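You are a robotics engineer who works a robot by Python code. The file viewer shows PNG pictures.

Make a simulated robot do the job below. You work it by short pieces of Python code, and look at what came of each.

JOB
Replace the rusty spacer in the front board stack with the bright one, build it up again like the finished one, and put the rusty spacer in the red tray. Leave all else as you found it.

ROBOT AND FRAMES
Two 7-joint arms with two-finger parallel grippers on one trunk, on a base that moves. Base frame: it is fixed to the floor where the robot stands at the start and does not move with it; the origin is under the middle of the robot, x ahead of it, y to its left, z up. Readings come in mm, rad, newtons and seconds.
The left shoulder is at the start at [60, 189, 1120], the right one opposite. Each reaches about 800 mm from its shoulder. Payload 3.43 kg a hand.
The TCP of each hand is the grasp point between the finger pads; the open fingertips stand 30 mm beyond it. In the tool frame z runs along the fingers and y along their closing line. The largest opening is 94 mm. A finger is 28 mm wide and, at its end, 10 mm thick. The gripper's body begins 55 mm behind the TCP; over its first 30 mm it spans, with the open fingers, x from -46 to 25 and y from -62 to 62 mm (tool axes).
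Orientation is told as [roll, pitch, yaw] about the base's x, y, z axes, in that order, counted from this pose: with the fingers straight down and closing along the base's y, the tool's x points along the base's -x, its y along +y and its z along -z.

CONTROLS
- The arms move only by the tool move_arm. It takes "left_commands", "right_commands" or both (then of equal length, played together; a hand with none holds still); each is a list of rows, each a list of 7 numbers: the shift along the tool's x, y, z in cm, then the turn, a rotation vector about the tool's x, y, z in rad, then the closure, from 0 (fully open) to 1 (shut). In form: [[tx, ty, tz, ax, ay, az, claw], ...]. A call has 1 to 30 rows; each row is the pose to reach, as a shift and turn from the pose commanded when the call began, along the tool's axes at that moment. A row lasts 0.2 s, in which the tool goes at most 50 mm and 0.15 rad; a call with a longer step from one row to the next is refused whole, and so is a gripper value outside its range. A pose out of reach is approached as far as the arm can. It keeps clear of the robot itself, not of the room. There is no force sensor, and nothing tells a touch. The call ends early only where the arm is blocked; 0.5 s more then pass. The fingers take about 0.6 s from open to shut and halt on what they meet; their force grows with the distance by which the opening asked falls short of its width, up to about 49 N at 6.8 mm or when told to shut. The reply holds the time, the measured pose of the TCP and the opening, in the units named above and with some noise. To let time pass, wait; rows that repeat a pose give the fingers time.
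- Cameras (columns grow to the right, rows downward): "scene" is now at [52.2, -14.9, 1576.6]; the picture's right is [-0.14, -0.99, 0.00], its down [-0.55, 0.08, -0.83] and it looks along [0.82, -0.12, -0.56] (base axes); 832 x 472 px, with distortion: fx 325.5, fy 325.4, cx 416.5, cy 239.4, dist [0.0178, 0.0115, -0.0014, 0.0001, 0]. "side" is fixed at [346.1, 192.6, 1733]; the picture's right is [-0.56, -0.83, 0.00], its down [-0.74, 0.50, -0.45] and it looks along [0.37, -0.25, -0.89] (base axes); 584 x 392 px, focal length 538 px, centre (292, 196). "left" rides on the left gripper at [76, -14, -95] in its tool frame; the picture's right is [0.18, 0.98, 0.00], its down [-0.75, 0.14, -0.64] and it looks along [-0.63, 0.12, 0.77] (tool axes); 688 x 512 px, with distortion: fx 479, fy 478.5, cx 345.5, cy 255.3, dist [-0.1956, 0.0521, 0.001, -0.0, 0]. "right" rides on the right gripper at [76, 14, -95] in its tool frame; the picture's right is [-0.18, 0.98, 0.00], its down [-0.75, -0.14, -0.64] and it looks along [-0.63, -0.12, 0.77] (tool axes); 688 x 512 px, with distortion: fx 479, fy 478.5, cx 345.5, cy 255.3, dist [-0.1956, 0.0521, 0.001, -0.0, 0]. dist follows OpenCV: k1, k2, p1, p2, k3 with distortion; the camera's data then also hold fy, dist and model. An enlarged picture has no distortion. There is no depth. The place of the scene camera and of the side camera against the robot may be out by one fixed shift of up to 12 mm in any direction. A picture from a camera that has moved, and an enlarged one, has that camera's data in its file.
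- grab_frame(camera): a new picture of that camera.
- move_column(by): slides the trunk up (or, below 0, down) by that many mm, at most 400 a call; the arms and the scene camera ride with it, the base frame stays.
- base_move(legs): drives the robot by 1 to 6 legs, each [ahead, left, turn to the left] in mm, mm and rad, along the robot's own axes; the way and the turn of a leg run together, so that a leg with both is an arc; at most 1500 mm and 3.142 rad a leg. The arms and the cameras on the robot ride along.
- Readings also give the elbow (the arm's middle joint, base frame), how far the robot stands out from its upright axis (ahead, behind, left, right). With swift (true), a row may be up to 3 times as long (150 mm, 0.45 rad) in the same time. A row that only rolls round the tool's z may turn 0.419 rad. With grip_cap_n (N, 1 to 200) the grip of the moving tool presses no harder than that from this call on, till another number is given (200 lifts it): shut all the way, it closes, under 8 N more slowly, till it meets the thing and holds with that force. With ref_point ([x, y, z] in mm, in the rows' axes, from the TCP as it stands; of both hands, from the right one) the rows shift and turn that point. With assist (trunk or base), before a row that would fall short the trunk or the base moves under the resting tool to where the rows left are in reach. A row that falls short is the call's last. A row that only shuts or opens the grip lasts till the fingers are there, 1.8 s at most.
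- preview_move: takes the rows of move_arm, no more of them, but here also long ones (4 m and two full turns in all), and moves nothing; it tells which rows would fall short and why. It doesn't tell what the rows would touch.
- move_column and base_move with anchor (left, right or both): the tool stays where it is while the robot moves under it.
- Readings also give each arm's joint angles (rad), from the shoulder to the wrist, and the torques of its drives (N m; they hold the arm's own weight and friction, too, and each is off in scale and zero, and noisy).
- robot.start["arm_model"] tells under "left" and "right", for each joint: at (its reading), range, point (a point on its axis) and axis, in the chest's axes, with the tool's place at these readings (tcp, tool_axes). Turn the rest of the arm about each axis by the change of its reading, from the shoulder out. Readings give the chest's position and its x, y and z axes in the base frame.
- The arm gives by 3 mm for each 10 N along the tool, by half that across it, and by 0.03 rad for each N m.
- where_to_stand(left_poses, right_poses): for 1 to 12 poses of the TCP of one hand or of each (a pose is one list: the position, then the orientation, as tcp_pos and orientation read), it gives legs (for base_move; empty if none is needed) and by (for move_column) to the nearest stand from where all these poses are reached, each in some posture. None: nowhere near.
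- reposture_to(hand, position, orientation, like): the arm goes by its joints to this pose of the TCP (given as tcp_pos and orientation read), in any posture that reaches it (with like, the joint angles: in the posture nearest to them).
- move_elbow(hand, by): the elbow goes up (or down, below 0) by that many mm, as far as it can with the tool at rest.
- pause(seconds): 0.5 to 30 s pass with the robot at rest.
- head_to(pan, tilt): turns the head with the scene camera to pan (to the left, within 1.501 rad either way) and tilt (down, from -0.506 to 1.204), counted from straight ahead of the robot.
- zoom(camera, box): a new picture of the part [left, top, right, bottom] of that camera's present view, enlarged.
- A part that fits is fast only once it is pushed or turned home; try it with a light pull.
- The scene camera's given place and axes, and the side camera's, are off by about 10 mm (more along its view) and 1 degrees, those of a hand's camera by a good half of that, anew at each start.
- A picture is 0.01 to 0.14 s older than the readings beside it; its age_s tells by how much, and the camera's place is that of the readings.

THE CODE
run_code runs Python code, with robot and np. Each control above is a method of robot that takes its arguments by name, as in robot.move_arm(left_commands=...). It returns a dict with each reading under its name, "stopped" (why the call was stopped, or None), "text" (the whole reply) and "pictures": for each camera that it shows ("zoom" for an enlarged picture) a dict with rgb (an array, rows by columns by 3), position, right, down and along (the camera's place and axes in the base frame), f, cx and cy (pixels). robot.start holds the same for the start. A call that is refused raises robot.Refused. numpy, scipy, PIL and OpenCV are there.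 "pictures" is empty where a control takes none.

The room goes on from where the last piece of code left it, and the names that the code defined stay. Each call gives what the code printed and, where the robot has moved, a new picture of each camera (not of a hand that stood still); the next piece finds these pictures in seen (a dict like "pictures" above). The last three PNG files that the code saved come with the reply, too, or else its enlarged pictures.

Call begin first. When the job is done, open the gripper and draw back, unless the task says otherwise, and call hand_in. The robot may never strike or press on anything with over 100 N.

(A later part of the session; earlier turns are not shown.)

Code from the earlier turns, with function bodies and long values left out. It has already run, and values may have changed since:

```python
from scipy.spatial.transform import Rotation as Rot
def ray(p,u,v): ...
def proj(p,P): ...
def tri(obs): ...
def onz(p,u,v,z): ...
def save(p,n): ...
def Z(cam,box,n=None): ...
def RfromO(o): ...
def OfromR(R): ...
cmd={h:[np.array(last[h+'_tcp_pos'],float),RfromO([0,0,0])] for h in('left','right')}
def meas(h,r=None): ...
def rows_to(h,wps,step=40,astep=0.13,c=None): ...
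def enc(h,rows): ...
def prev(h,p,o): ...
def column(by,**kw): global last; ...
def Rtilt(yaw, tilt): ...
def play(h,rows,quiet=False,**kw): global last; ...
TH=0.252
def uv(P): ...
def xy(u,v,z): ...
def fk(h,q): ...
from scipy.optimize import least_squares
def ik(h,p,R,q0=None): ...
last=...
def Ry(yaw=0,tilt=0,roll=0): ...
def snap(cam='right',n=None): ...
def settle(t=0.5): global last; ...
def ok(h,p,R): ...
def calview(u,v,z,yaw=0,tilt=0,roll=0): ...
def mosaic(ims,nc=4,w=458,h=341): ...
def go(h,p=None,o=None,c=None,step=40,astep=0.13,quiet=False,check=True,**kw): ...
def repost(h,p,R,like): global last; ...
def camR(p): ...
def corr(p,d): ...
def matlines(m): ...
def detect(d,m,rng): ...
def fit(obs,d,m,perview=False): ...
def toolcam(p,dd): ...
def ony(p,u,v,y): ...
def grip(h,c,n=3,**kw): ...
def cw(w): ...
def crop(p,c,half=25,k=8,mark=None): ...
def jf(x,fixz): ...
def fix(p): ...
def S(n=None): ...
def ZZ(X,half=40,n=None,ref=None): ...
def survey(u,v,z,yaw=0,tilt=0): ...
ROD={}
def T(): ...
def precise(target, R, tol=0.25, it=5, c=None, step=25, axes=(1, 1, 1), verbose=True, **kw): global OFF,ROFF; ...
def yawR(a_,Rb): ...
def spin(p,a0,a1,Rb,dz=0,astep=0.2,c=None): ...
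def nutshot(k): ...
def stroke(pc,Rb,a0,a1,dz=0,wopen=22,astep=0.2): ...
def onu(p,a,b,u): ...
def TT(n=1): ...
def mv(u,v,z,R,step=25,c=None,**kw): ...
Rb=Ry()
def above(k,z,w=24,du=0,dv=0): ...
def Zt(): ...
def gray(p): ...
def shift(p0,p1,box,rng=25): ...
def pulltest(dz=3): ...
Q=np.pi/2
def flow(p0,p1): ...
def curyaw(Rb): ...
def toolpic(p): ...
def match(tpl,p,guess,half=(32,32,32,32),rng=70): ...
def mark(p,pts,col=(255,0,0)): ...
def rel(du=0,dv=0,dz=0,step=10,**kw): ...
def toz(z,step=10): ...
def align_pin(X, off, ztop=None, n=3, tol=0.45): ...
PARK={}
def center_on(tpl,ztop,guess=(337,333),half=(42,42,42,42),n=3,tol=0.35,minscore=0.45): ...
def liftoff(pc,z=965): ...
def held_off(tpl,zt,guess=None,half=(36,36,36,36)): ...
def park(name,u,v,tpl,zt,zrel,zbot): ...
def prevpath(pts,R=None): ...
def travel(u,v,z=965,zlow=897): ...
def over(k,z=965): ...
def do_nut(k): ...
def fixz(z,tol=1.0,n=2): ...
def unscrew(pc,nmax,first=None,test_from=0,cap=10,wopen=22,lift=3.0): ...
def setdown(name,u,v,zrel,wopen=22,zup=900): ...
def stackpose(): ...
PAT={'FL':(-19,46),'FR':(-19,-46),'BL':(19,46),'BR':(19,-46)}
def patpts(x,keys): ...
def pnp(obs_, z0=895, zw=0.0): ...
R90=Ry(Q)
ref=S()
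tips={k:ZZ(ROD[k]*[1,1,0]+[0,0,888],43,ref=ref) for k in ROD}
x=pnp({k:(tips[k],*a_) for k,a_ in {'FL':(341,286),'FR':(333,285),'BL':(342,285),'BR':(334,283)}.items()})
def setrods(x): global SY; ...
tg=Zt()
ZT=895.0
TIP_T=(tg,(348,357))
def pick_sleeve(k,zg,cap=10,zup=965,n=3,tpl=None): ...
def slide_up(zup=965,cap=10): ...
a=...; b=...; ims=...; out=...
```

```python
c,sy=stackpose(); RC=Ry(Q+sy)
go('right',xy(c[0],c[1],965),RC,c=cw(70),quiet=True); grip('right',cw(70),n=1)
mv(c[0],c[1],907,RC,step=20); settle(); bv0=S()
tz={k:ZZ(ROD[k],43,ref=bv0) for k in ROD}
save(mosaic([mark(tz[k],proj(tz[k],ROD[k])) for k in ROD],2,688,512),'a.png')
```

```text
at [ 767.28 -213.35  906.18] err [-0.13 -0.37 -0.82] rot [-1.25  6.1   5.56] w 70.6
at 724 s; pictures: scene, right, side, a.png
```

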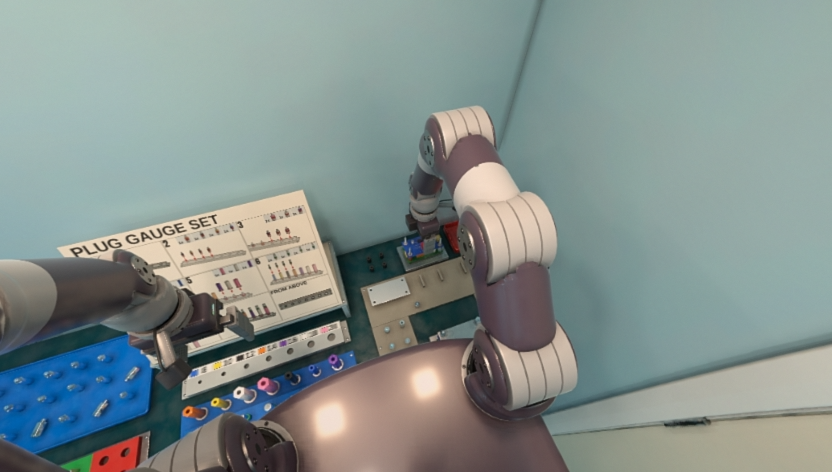

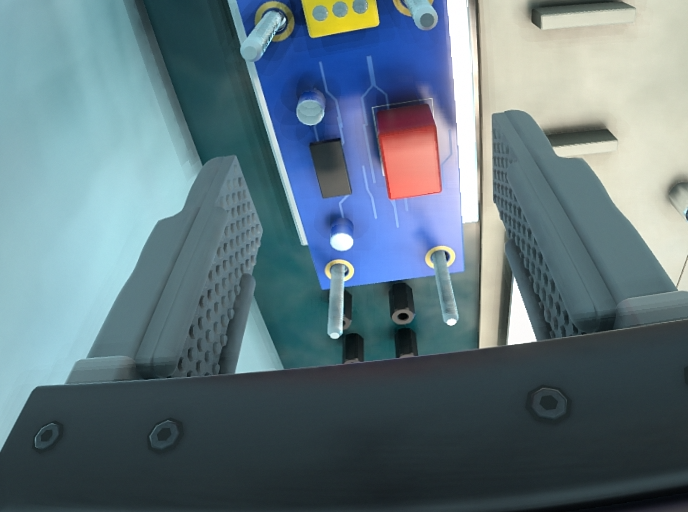

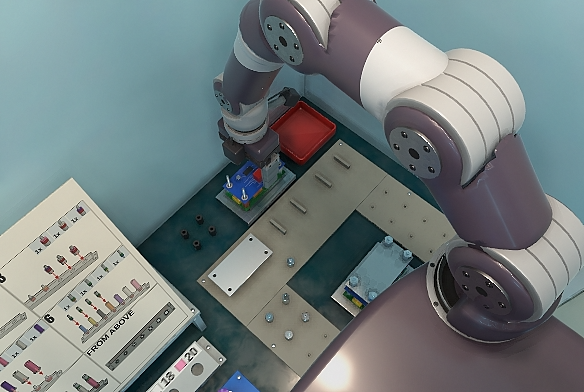

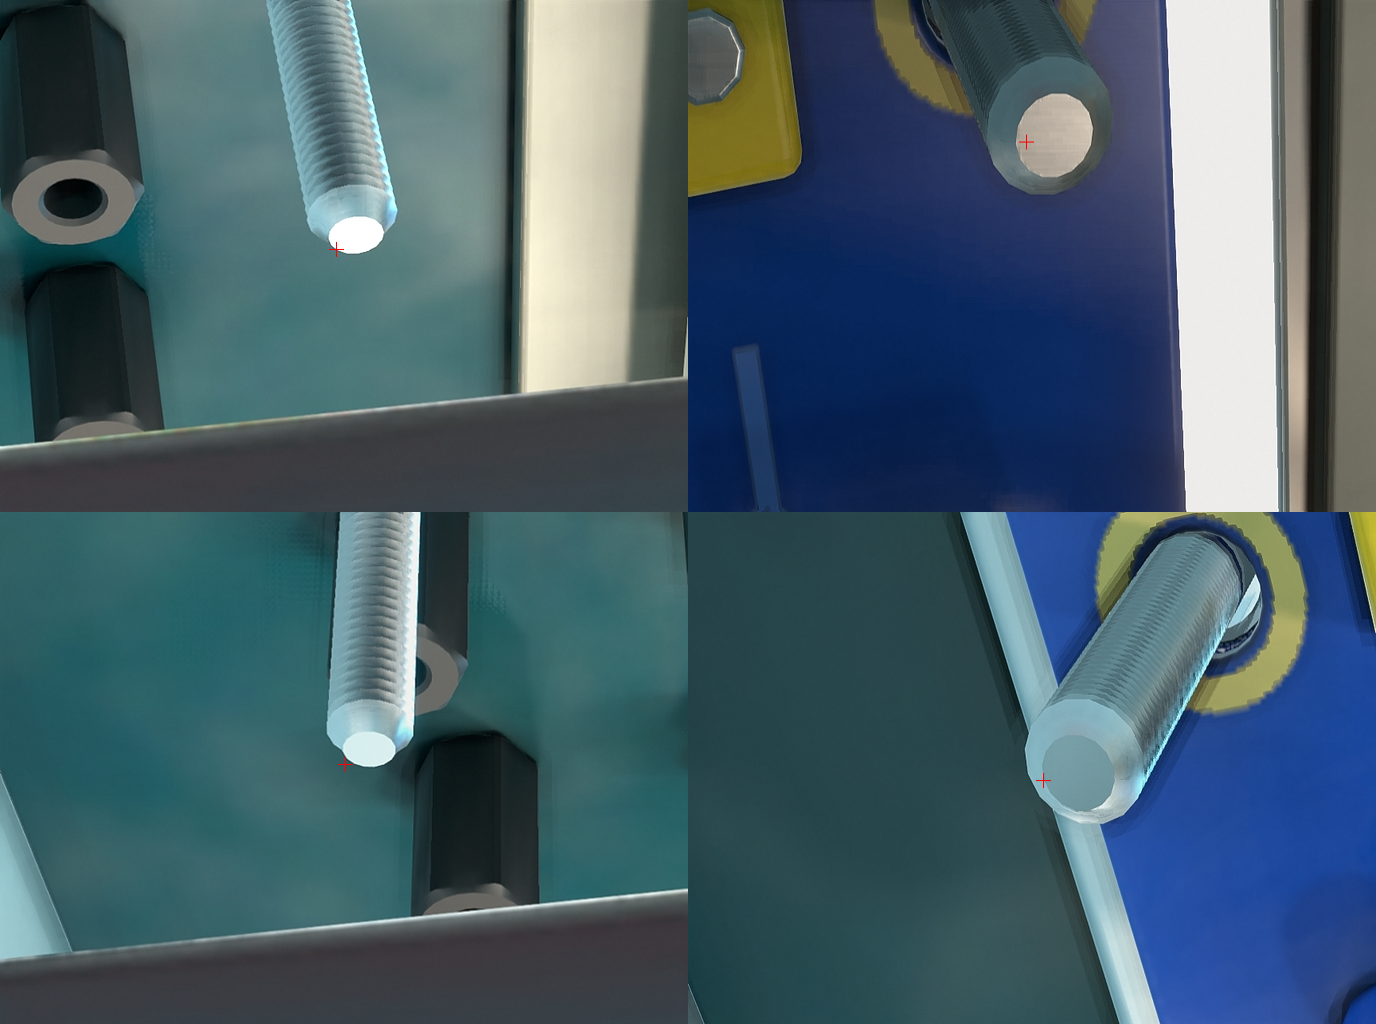

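```python
x=pnp({k:(tz[k],*a_) for k,a_ in {'FL':(356,235),'FR':(367,135),'BL':(369,237),'BR':(390,261)}.items()}); TZ90=dict(tz); TZ90PX={'FL':(356,235),'FR':(367,135),'BL':(369,237),'BR':(390,261)}
P,Rr=bv0['T']; e=x[:2]-uv(P+Rr@np.array([0,0,25]))[:2]; ey=x[3]-(OfromR(Rr)[2]-TH-Q); print(e,ey)
rel(e[0],e[1]); go('right',None,yawR(ey,cmd['right'][1]),quiet=True,check=False)
toz(883,step=10); fixz(883); settle()
r=grip('right',1,n=2,grip_cap_n=15); t0=r['right_joint torques'][1]; print(r['right_gripper_width'],t0); bv1=S()
for i in range(9):
    rel(dz=5,step=2.5); t=last['right_joint torques'][1]; print(uv(TT()[0]),t)
    if t<t0-3.5: break
bv2=S(); save(mosaic([bv1,bv2],2,516,384),'a.png')
```

```text
pnp [ 766.16 -212.76  894.68] yaw 0.0196 res 0.13
[-0.38  0.91] -0.005165041703629407
55.1 -13.25
[ 766.63 -212.64  887.62] -14.34
[ 766.67 -213.1   893.33] -13.99
[ 765.72 -213.16  898.38] -14.39
[ 766.74 -212.98  903.56] -14.56
[ 766.43 -212.49  908.16] -14.37
[ 766.76 -212.21  913.4 ] -14.91
[ 765.61 -212.51  918.9 ] -13.93
[ 766.89 -213.17  923.6 ] -14.59
[ 766.87 -212.98  928.65] -13.7
at 734 s; pictures: scene, right, side, a.png
```

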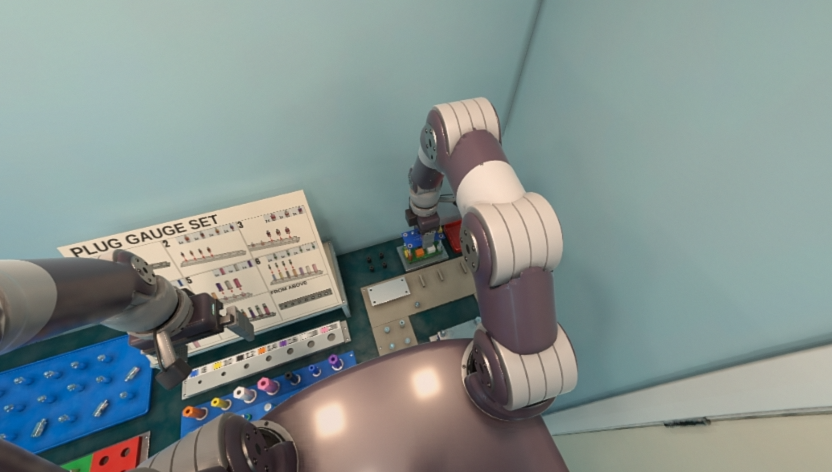

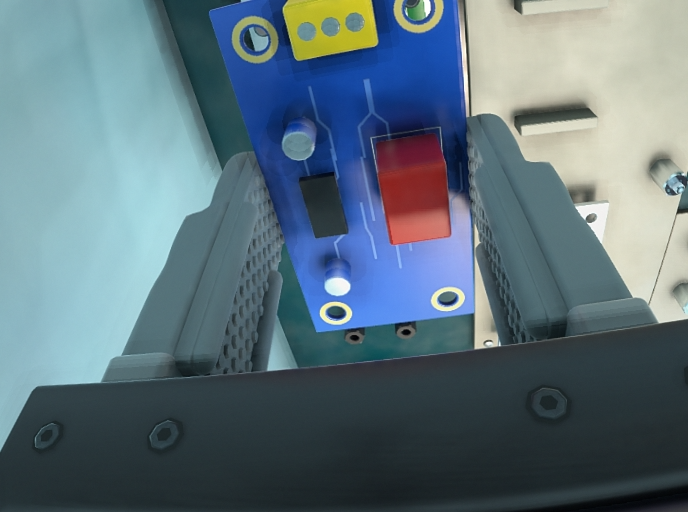

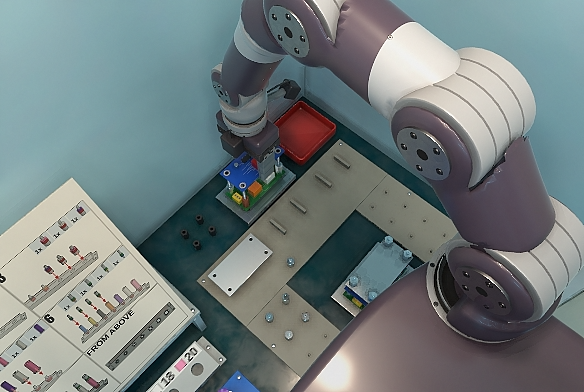

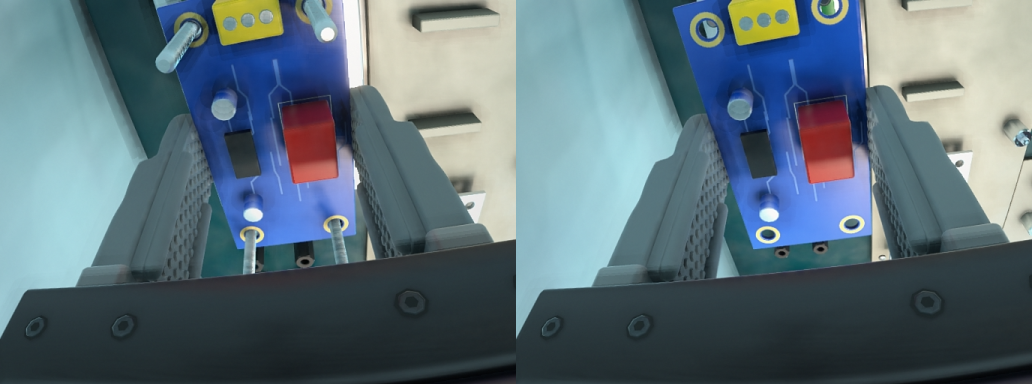

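```python
toz(950,step=15)
go('right',xy(674.5,-208,950),R90,quiet=True,step=25)
toz(856,step=15); fixz(856,tol=0.7); a=S(); toz(841.5,step=2); settle(); print(uv(TT()[0]),last['right_joint torques'])
b=S(); grip('right',cw(65)); PARK['blue']=cmd['right'][0].copy(); c_=S(); toz(955,step=15)
go('right',xy(727,-212,965),Rb,quiet=True,c=cw(80)); grip('right',cw(80),n=1); settle(); ref=S(); greenpic=ref
save(mosaic([a,b,c_],3,400,298),'a.png'); z=ZZ(xy(760,-190,850),90,'b.png',ref=ref)
```

```text
[ 673.85 -208.25  841.7 ] [-0.72, -12.81, -7.34, -2.28, 0.1, 0.02, 0.06]
at 747 s; pictures: scene, right, side, a.png, b.png
```

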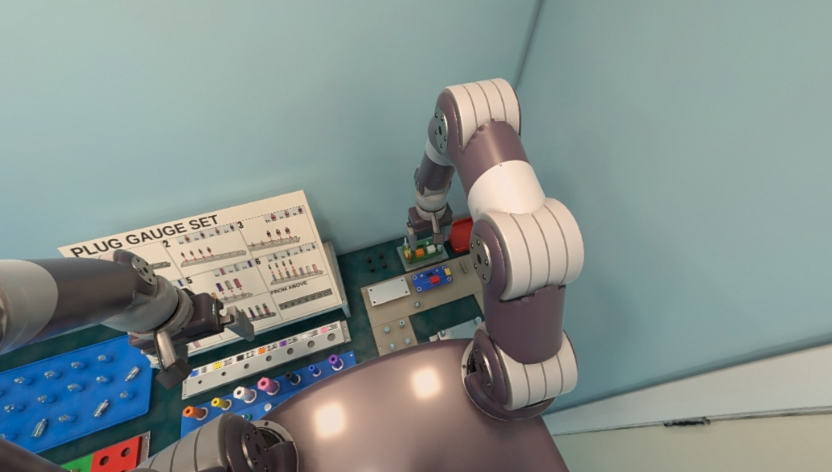

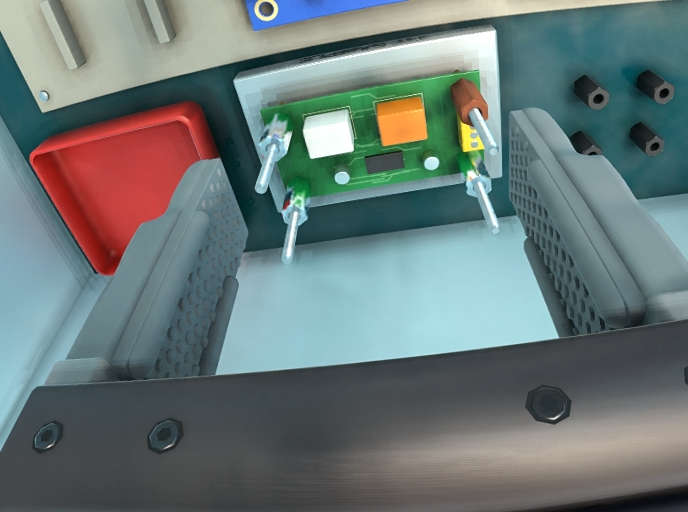

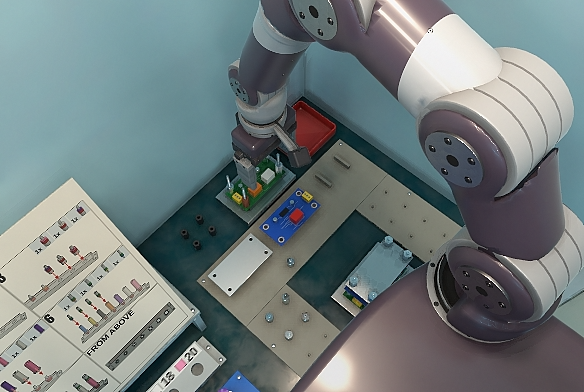

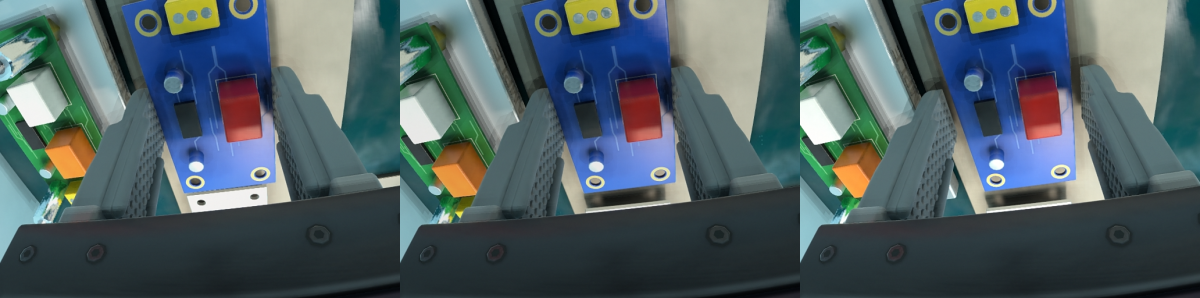

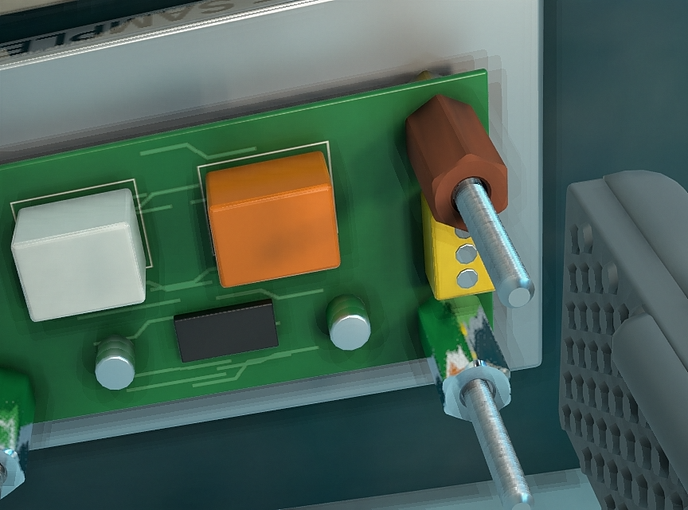

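```python
im=pick_sleeve('FL',904.7)
toz(880,step=8); fixz(880,tol=0.7); settle()
g0=Zt()
r=grip('right',1,n=1,grip_cap_n=10); t0=r['right_joint torques'][1]; print('grip',r['right_gripper_width'],t0); ru0=Zt()
for dz in (5,10,10,15,15,15):
    r=rel(dz=dz,step=3); t=r['right_joint torques'][1]; print(t,end=' ')
    if t<t0-3.2: raise RuntimeError('binding')
toz(972,step=8); ru1=Zt()
go('right',xy(780,-358,972),Rb,quiet=True,step=30); toz(885,step=20); print(last['stands out'])
save(mosaic([im,g0,ru0,ru1],4,344,256),'a.png')
```

```text
at [ 746.39 -167.77  935.35] err [-1.14 -0.42  0.65] rot [-3.96 -2.52  4.14] w 23.2
at [ 746.56 -169.01  905.4 ] err [-0.98 -1.65  0.7 ] rot [ 1.99 -0.9   4.5 ] w 23.2
 top [ 748.14 -166.87  895.  ] px [355. 359.] score 0.64 err [-0.    1.21]
 top [ 747.22 -167.3   895.  ] px [332. 360.] score 0.77 err [-0.71 -0.21]
 top [ 745.59 -167.21  895.  ] px [337. 366.] score 0.55 err [-0.78  0.12]
grip 11.7 -13.89
-13.49 -13.29 -13.29 -13.03 -13.12 -13.01 [541.0, 238.0, 298.0, 412.0]
at 773 s; pictures: scene, right, side, a.png
```

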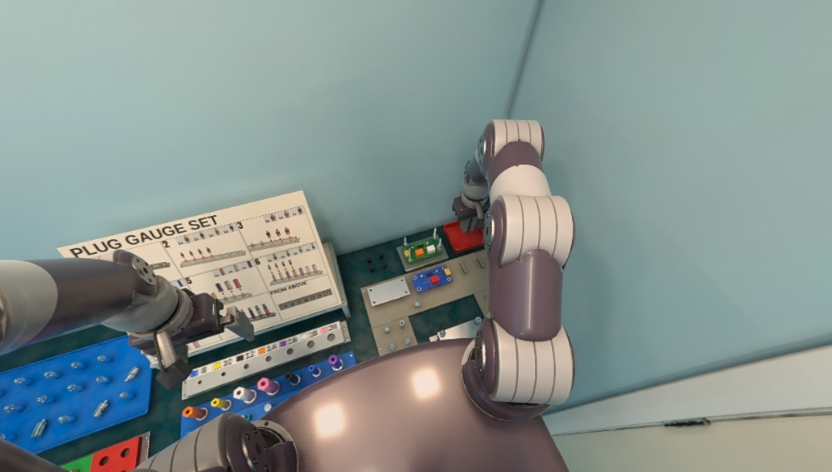

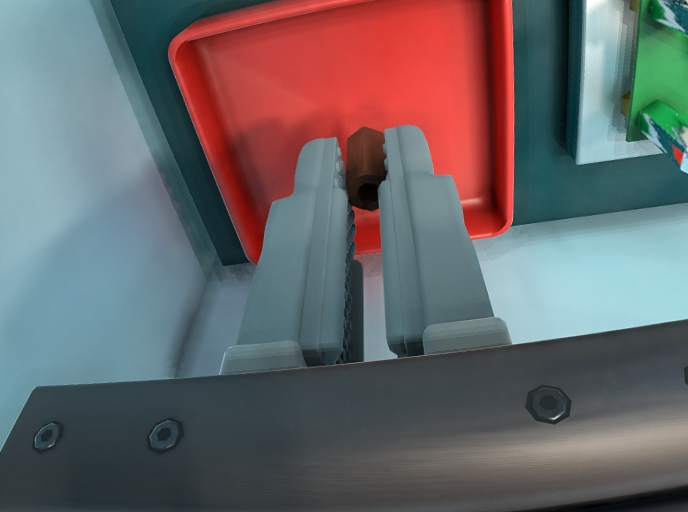

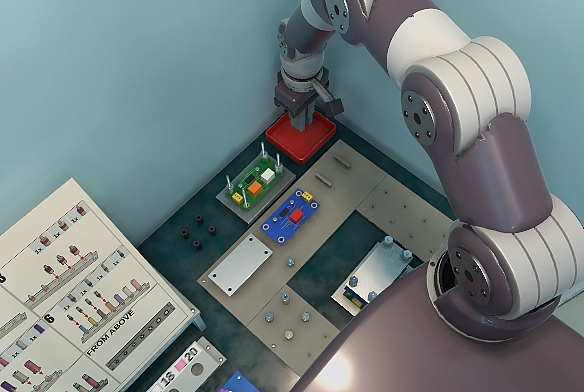

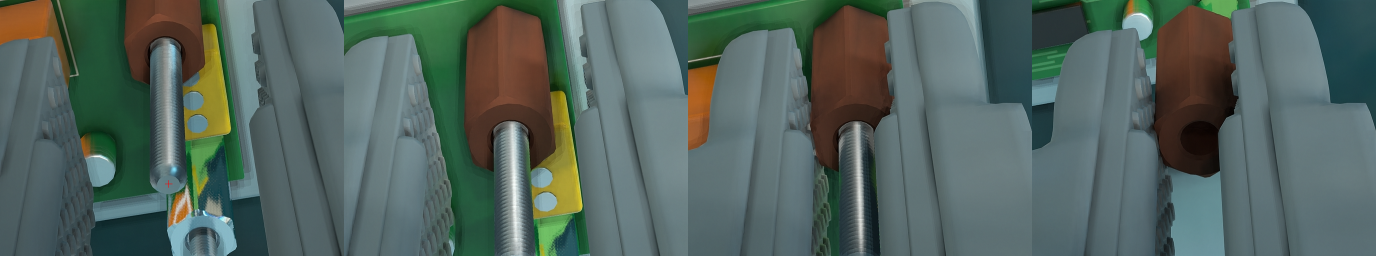

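```python
toz(866,step=10); fixz(866,tol=0.7); toz(854.5,step=2); settle(); print(uv(TT()[0]),last['right_joint torques']); a=Zt()
grip('right',cw(24)); b=Zt(); toz(900,step=15); c_=S()
travel(574,-85.2); toz(880,step=15); toz(854.5,step=8); fixz(854.5,tol=0.7); settle(); sp=Zt()
save(mosaic([a,b,c_],3,400,298),'a.png'); save(mark(sp,proj(sp,xy(574,-85.2,834))),'b.png')
```

```text
[ 779.31 -357.97  854.09] [-0.6, -16.0, -9.39, -4.33, 0.1, 0.03, 0.08]
at 786 s; pictures: scene, right, side, a.png, b.png
```

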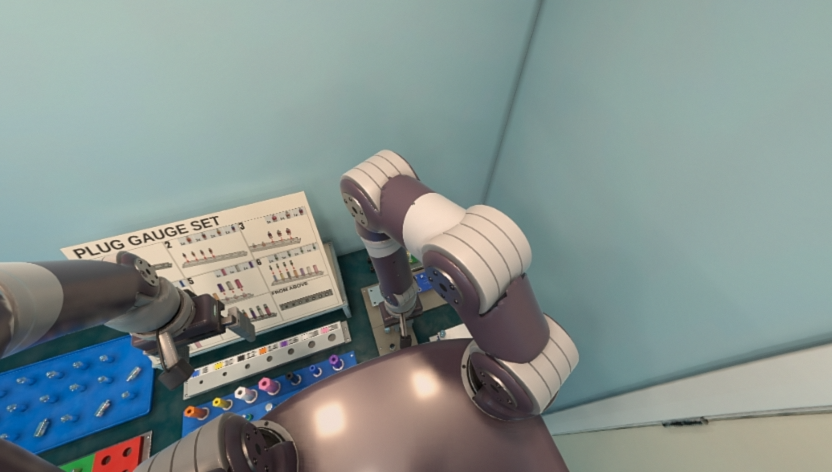

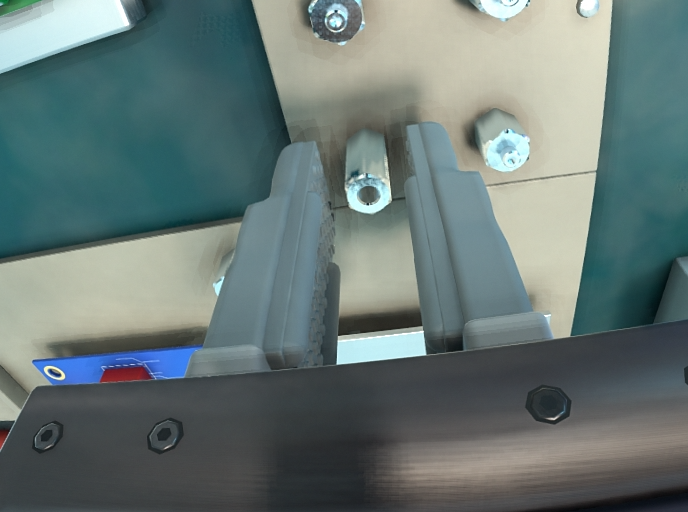

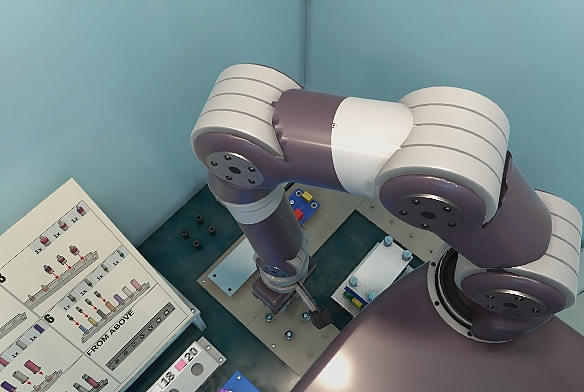

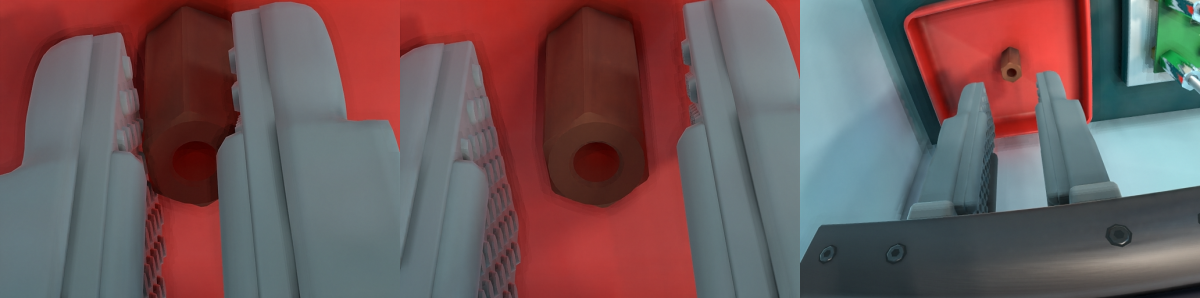

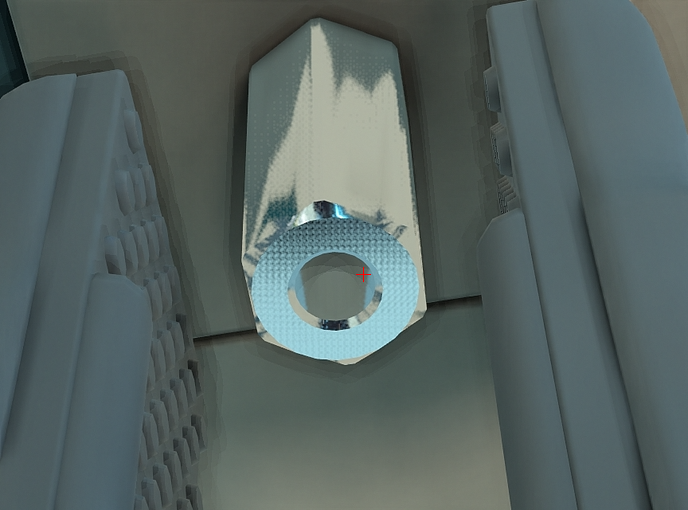

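```python
print(onz(toolpic(sp),336,289,20.5),onz(toolpic(sp),317,18,50.5),onz(toolpic(sp),321,201,21.2))
r=grip('right',1,n=1,grip_cap_n=12); print(r['right_gripper_width']); s1=Zt()
toz(870,step=3); toz(915,step=10)
go('right',xy(625,-85,915),Rb,quiet=True); toz(975,step=20)
u,v,_=uv(ROD['FL']); go('right',xy(u,v,975),Rb,quiet=True,step=30); fixz(975); settle()
BOX3=[285,70,455,196]
s2=Zt(); s3=fix(Z('right',BOX3)); save(mosaic([s2,mark(s3,proj(s3,ROD['FL']))],2,688,512),'a.png')
```

```text
[-1.04 -0.05 20.5 ] [ 5.49 -0.07 50.5 ] [ 5.63  0.01 21.2 ]
11.7
at 795 s; pictures: scene, right, side, a.png
```

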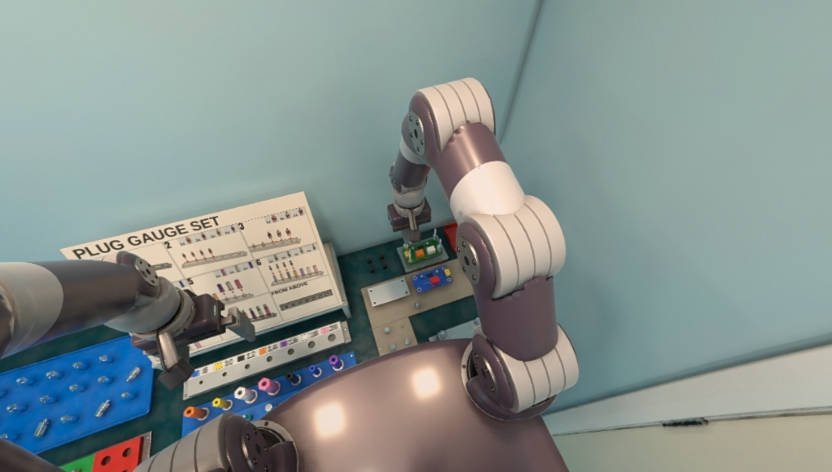

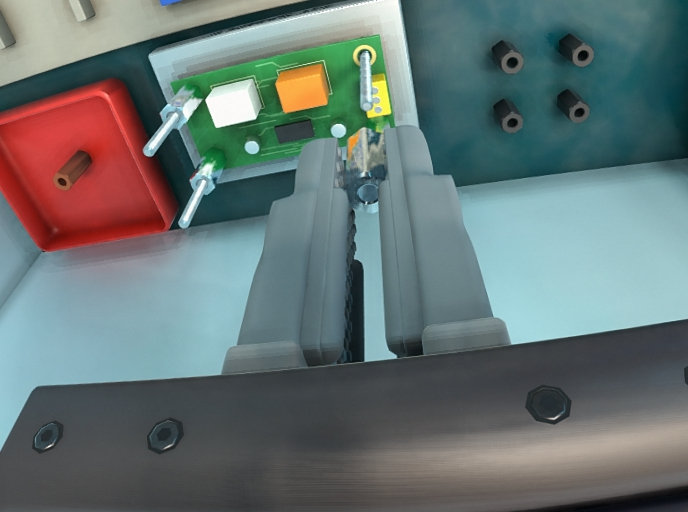

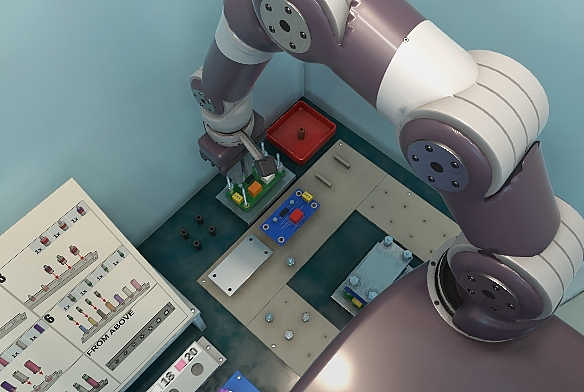

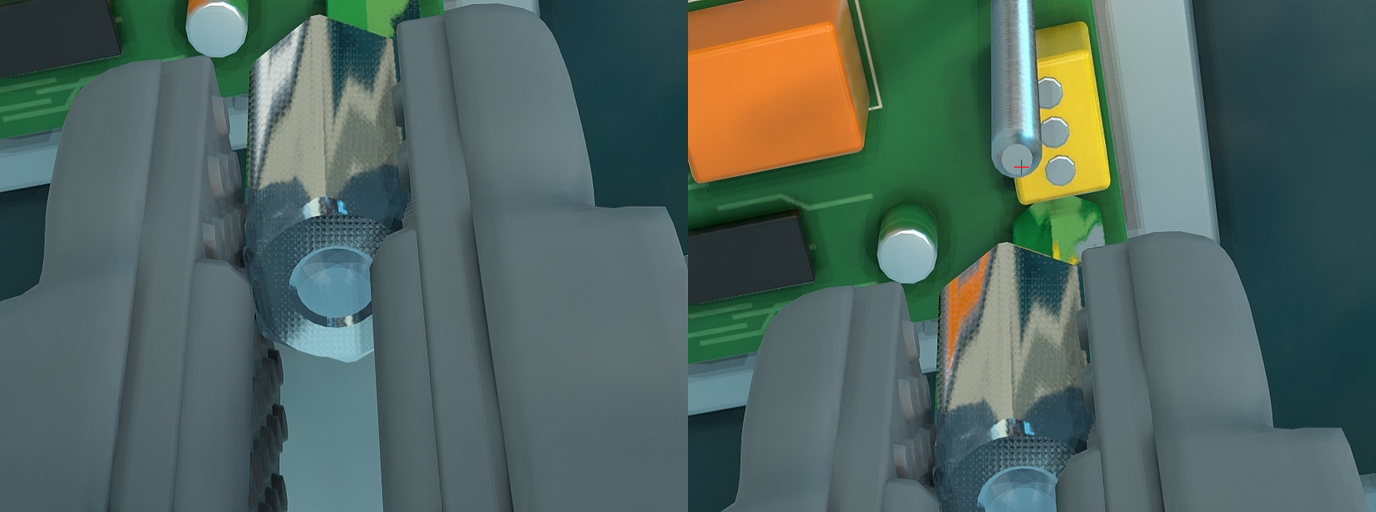

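```python
print(onz(toolpic(s2),336,286,20.5),onz(toolpic(s2),319,15,50.5))
TIPH=(s3,(329,158))
def align_tip(k,off,zbot,n=4,tol=0.5,tpl=None,minscore=0.45):
    for i in range(n):
        settle(); g=fix(Z('right',BOX3)); c,v=match(tpl or TIPH,g,proj(g,ROD[k])[0],(28,34,28,21),rng=35); Xp=onz(g,*c,ZT)
        P,Rr=g['T']; e=uv(Xp-(P+Rr@np.array([off[0],off[1],zbot])))[:2]; print(' tip',uv(Xp),'score',v,'err',e)
        if v<minscore: save(mark(g,c),'a.png'); raise RuntimeError('tip not found')
        if np.linalg.norm(e)<tol: break
        if i<n-1 or np.linalg.norm(e)>0.9: rel(e[0]*0.75,e[1]*0.75)
    return Xp,mark(g,c)
def lower(z,step=3,rowstep=1.5,lim=2.6,verbose=True):
    # go down in steps; stop if the hand lags or the shoulder unloads
    t0=np.mean([last['right_joint torques'][1]]); log=[]
    while cmd['right'][0][2]>z+0.01:
        r=rel(dz=-min(step,cmd['right'][0][2]-z),step=rowstep); P=TT()[0]; lag=P[2]-cmd['right'][0][2]; t=r['right_joint torques'][1]
        log.append(f'{cmd["right"][0][2]:.0f}:{lag:+.1f}/{t:.1f}')
        if lag>lim and t>t0+1.2: print(' lower STOP',log); return False
    if verbose: print(' lower',' '.join(log))
    return True
toz(968); fixz(968,tol=0.7)
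Xp,im=align_tip('FL',(-0.85,0.05),50.5)
toz(949,step=5); settle(); print(uv(TT()[0]))
okk=lower(937); s4=Zt(); save(mosaic([im,s4],2,516,384),'a.png')
```

```text
[-0.79 -0.01 20.5 ] [ 5.72  0.13 50.5 ]
 tip [ 747.92 -167.6   895.  ] score 0.98 err [-1.55  0.64]
 tip [ 746.06 -168.04  895.  ] score 0.98 err [-0.64  0.77]
 tip [ 748.76 -166.92  895.  ] score 0.97 err [ 0.17 -0.21]
[ 746.9  -166.36  948.86]
 lower 946:-0.2/-13.8 943:-0.3/-12.9 940:-0.5/-13.1 937:-0.3/-12.8
at 803 s; pictures: scene, right, side, a.png
```

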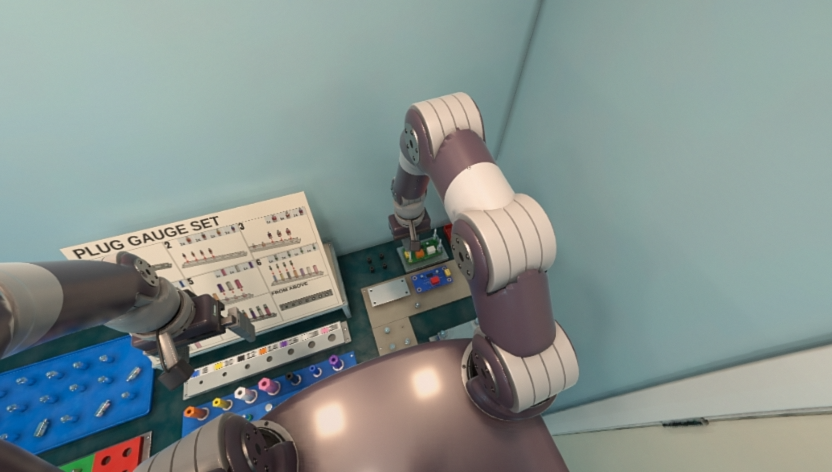

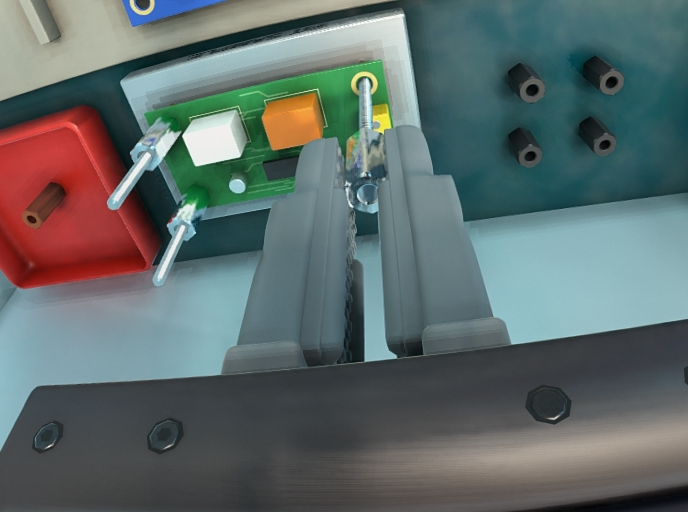

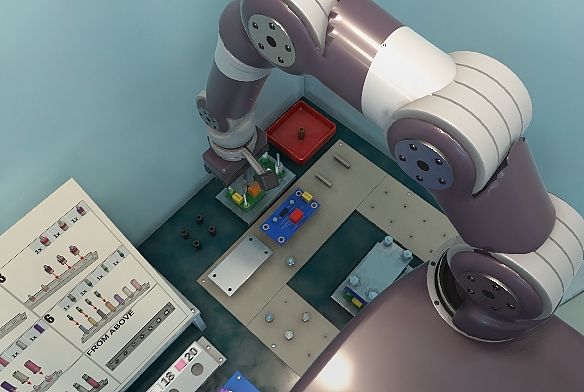

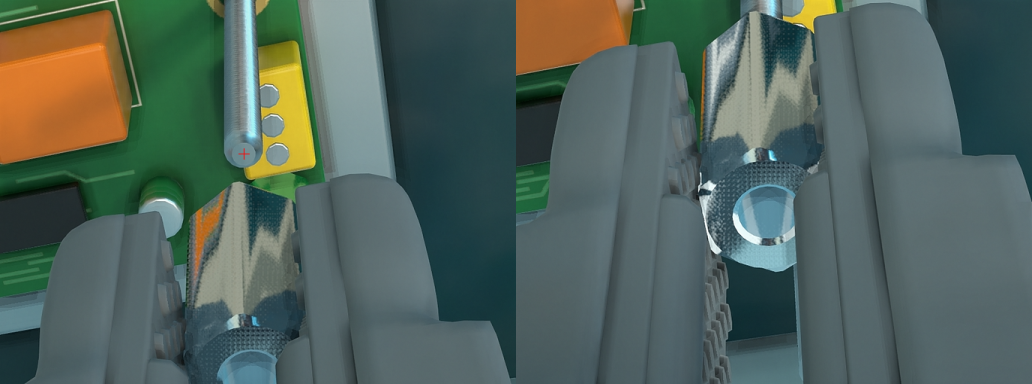

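```python
okk=lower(880,step=8,rowstep=2.7); assert okk
s5=Zt(); grip('right',cw(21)); s6=Zt(); toz(950,step=10)
go('right',xy(727,-212,965),Rb,quiet=True,c=cw(80)); grip('right',cw(80),n=1); settle(); ref=S()
z=ZZ(xy(760,-190,850),90,ref=ref)
save(mosaic([s5,s6,z],3,516,384),'a.png')
c,sy=stackpose(); RC=Ry(Q+sy)
go('right',xy(c[0],c[1],965),RC,c=cw(66),quiet=True); grip('right',cw(66),n=1)
mv(c[0],c[1],935,RC,step=20); settle(); bv0=S()
save(mark(bv0,[proj(bv0,v)[0] for v in ROD.values()]),'b.png')
```

```text
lower 929:+0.1/-12.2 921:-0.6/-12.8 913:-0.7/-12.8 905:+0.9/-12.7 897:+0.3/-12.9 889:-0.6/-13.0 881:-0.7/-12.8 880:+0.2/-12.8
at [ 766.5  -213.82  935.24] err [-0.91 -0.84  0.24] rot [-3.38  3.43  4.71] w 67.9
at 820 s; pictures: scene, right, side, a.png, b.png
```

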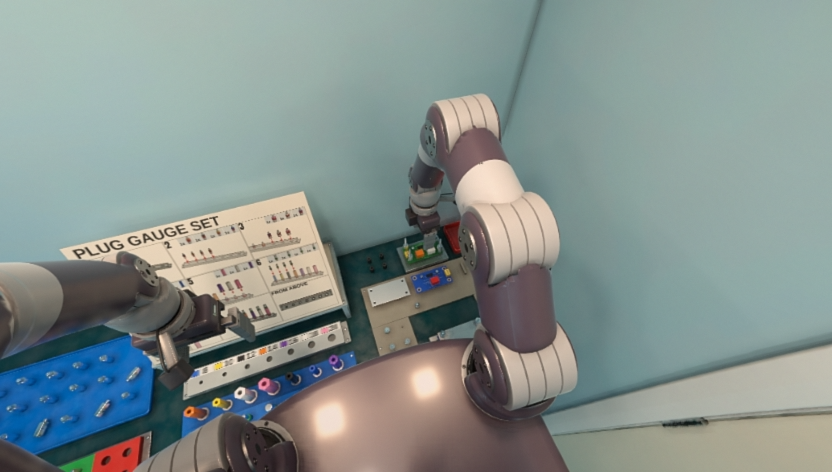

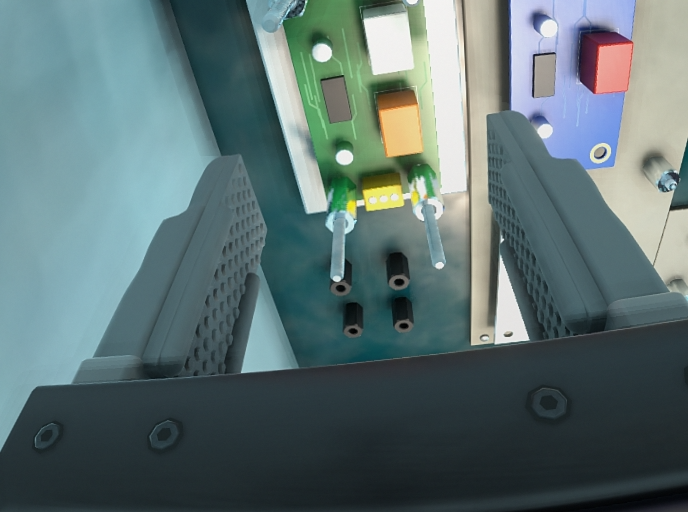

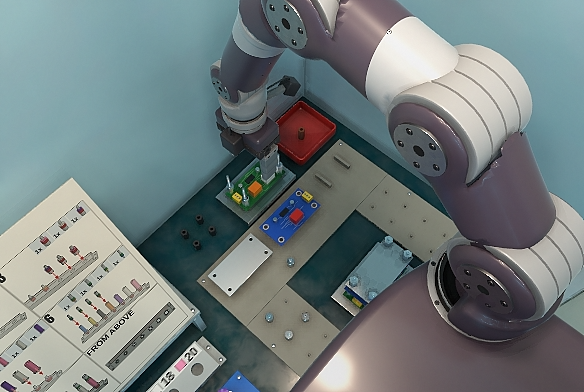

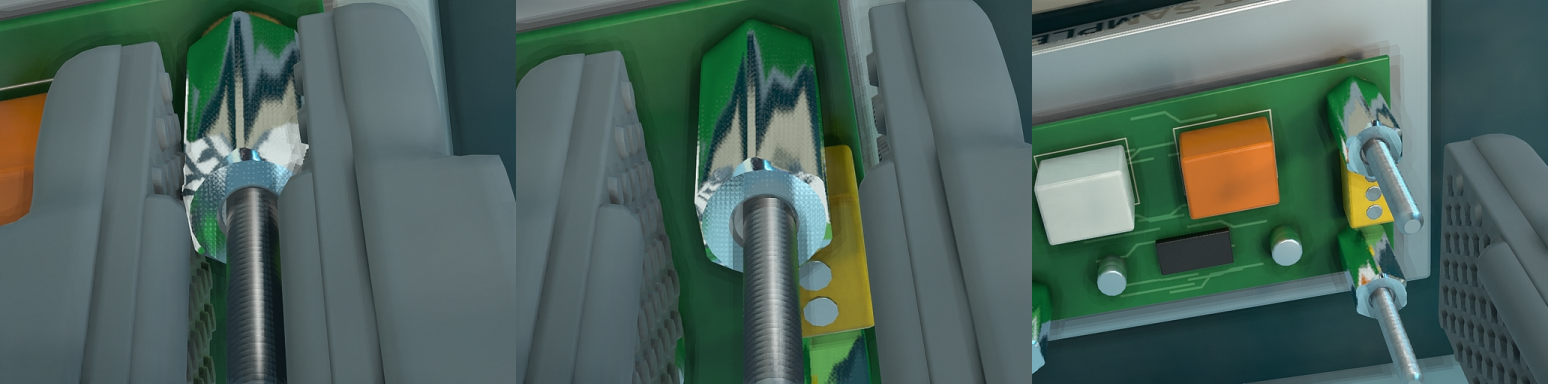

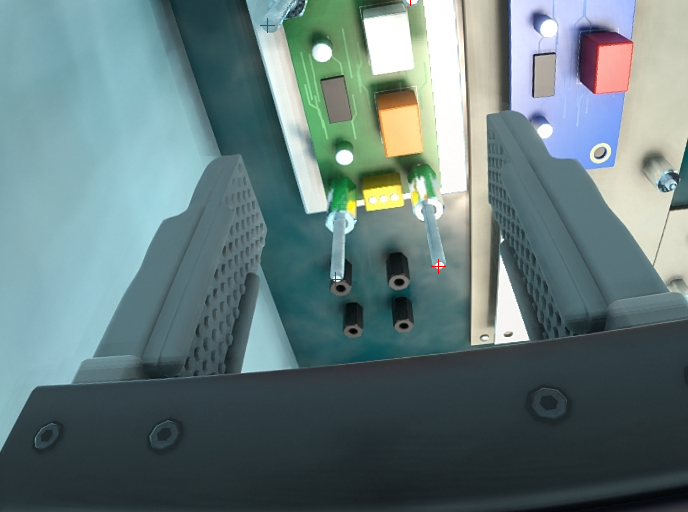

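```python
def survey90(n=2):
    c,sy=stackpose(); xs=[]
    for i in range(n):
        go('right',xy(c[0],c[1],925),Ry(Q+sy),quiet=True); go('right',xy(c[0],c[1],907),Ry(Q+sy),quiet=True,step=10); settle(); b=S()
        tz={k:ZZ(ROD[k],43,ref=b) for k in ROD}; ob={}; ims=[]
        for k in ROD:
            hh=(48,40,48,26) if k[1]=='L' else (62,62,62,62)
            cc,v=match((TZ90[k],TZ90PX[k]),tz[k],proj(tz[k],ROD[k])[0]+[22,-8],hh,rng=60); ob[k]=(tz[k],*cc); ims.append(crop(mark(tz[k],cc),cc,100,1)); print(k,v,end=' ')
        xs.append(pnp(ob))
    return np.mean(xs,0),ims
X90,ims=survey90(); print(X90)
toz(950,step=20); go('right',PARK['blue']*[1,1,0]+[0,0,950],R90,quiet=True,c=cw(65)); toz(860,step=20); fixz(860); toz(841.5,step=8); fixz(841.5,tol=0.7); settle(); a=S()
r=grip('right',1,n=2,grip_cap_n=15); print(r['right_gripper_width']); toz(850,step=3); toz(950,step=15); settle(); b=S()
save(mosaic(ims,4,200,200),'a.png'); save(mosaic([a,b],2,516,384),'b.png')
```

```text
FL 0.99 FR 0.8 BL 1.0 BR 0.74  pnp [ 766.57 -213.02  895.18] yaw 0.0199 res 0.59
FL 0.99 FR 0.83 BL 0.99 BR 0.73  pnp [ 767.48 -212.47  894.35] yaw 0.0186 res 0.51
[ 767.02 -212.74  894.76    0.02]
55.2
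at 835 s; pictures: scene, right, side, a.png, b.png
```

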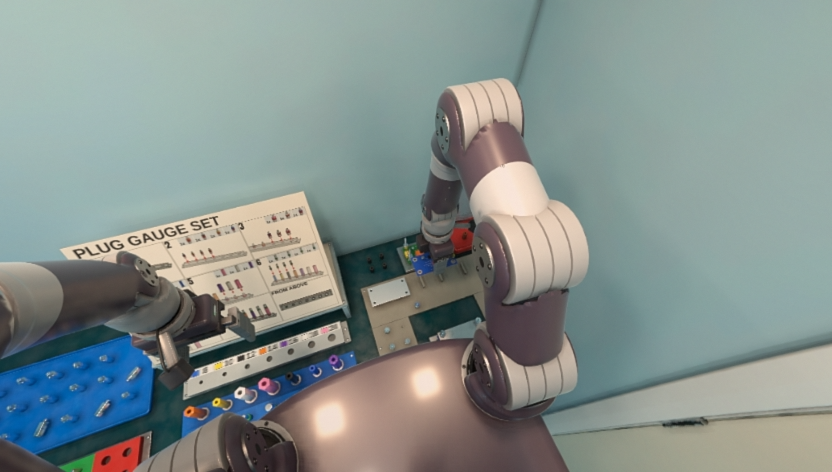

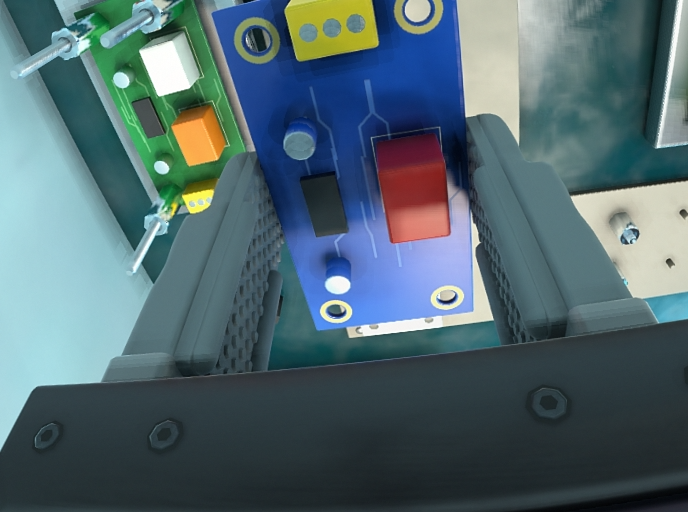

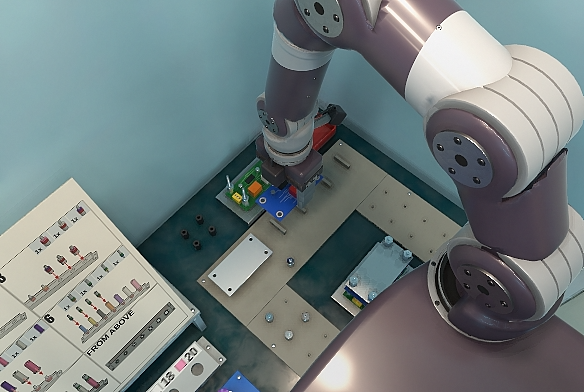

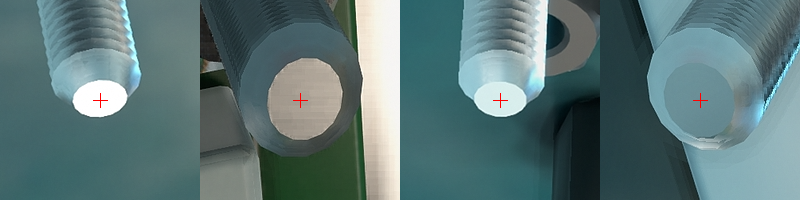

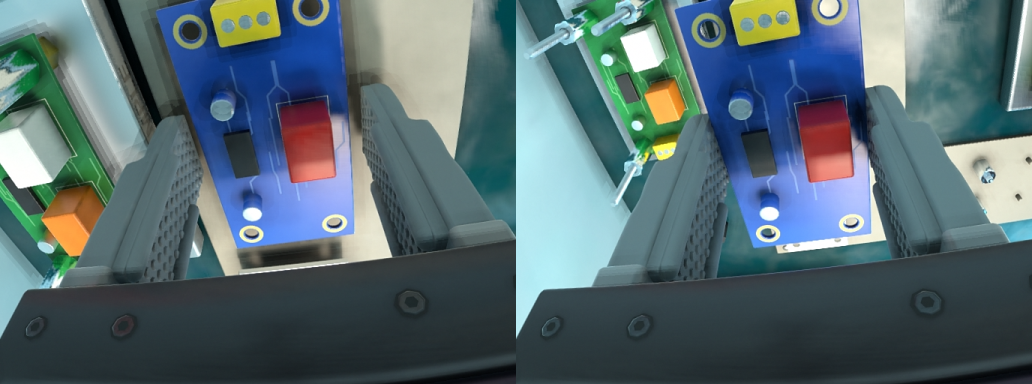

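```python
def board_in_tool(p,pix):
    q=toolpic(p); ks=list(pix)
    # tool axes at yaw +90: x=-v, y=-u
    loc=np.array([[-PAT[k][1],-PAT[k][0],0] for k in ks],float)
    def f(x): return (proj(q,Rot.from_rotvec(x[3:]).apply(loc)+x[:3])-np.array([pix[k] for k in ks])).ravel()
    s=least_squares(f,[0,0,22,0,0,0]); print(' board',s.x[:3],s.x[3:]*1e3,'res',np.abs(s.fun).max().round(2)); return s.x
bx=board_in_tool(b,{'BR':(257,40),'FR':(419,10),'BL':(336,311),'FL':(447,297)})
RC=Ry(Q+X90[3]+bx[5]); tgt=xy(X90[0],X90[1],0)-RC@np.array([bx[0],bx[1],0])
go('right',tgt*[1,1,0]+[0,0,950],RC,quiet=True,step=25); toz(930,step=10); fixz(930,tol=0.7); toz(922.5,step=3); settle(); print(uv(TT()[0]),uv(tgt))
HB={'BR':[215,0,315,80],'FR':[370,0,470,75],'BL':[286,270,386,345],'FL':[397,260,497,335]}
def holes(): return {k:fix(Z('right',bb)) for k,bb in HB.items()}
hz=holes(); save(mosaic([hz['BR'],hz['FR']],2,688,512),'a.png')
```

```text
board [-0.87  0.18 22.8 ] [1.19 5.12 0.2 ] res 0.4
[ 766.2  -214.29  923.88] [ 767.22 -213.61    0.  ]
at 838 s; pictures: scene, right, side, a.png
```

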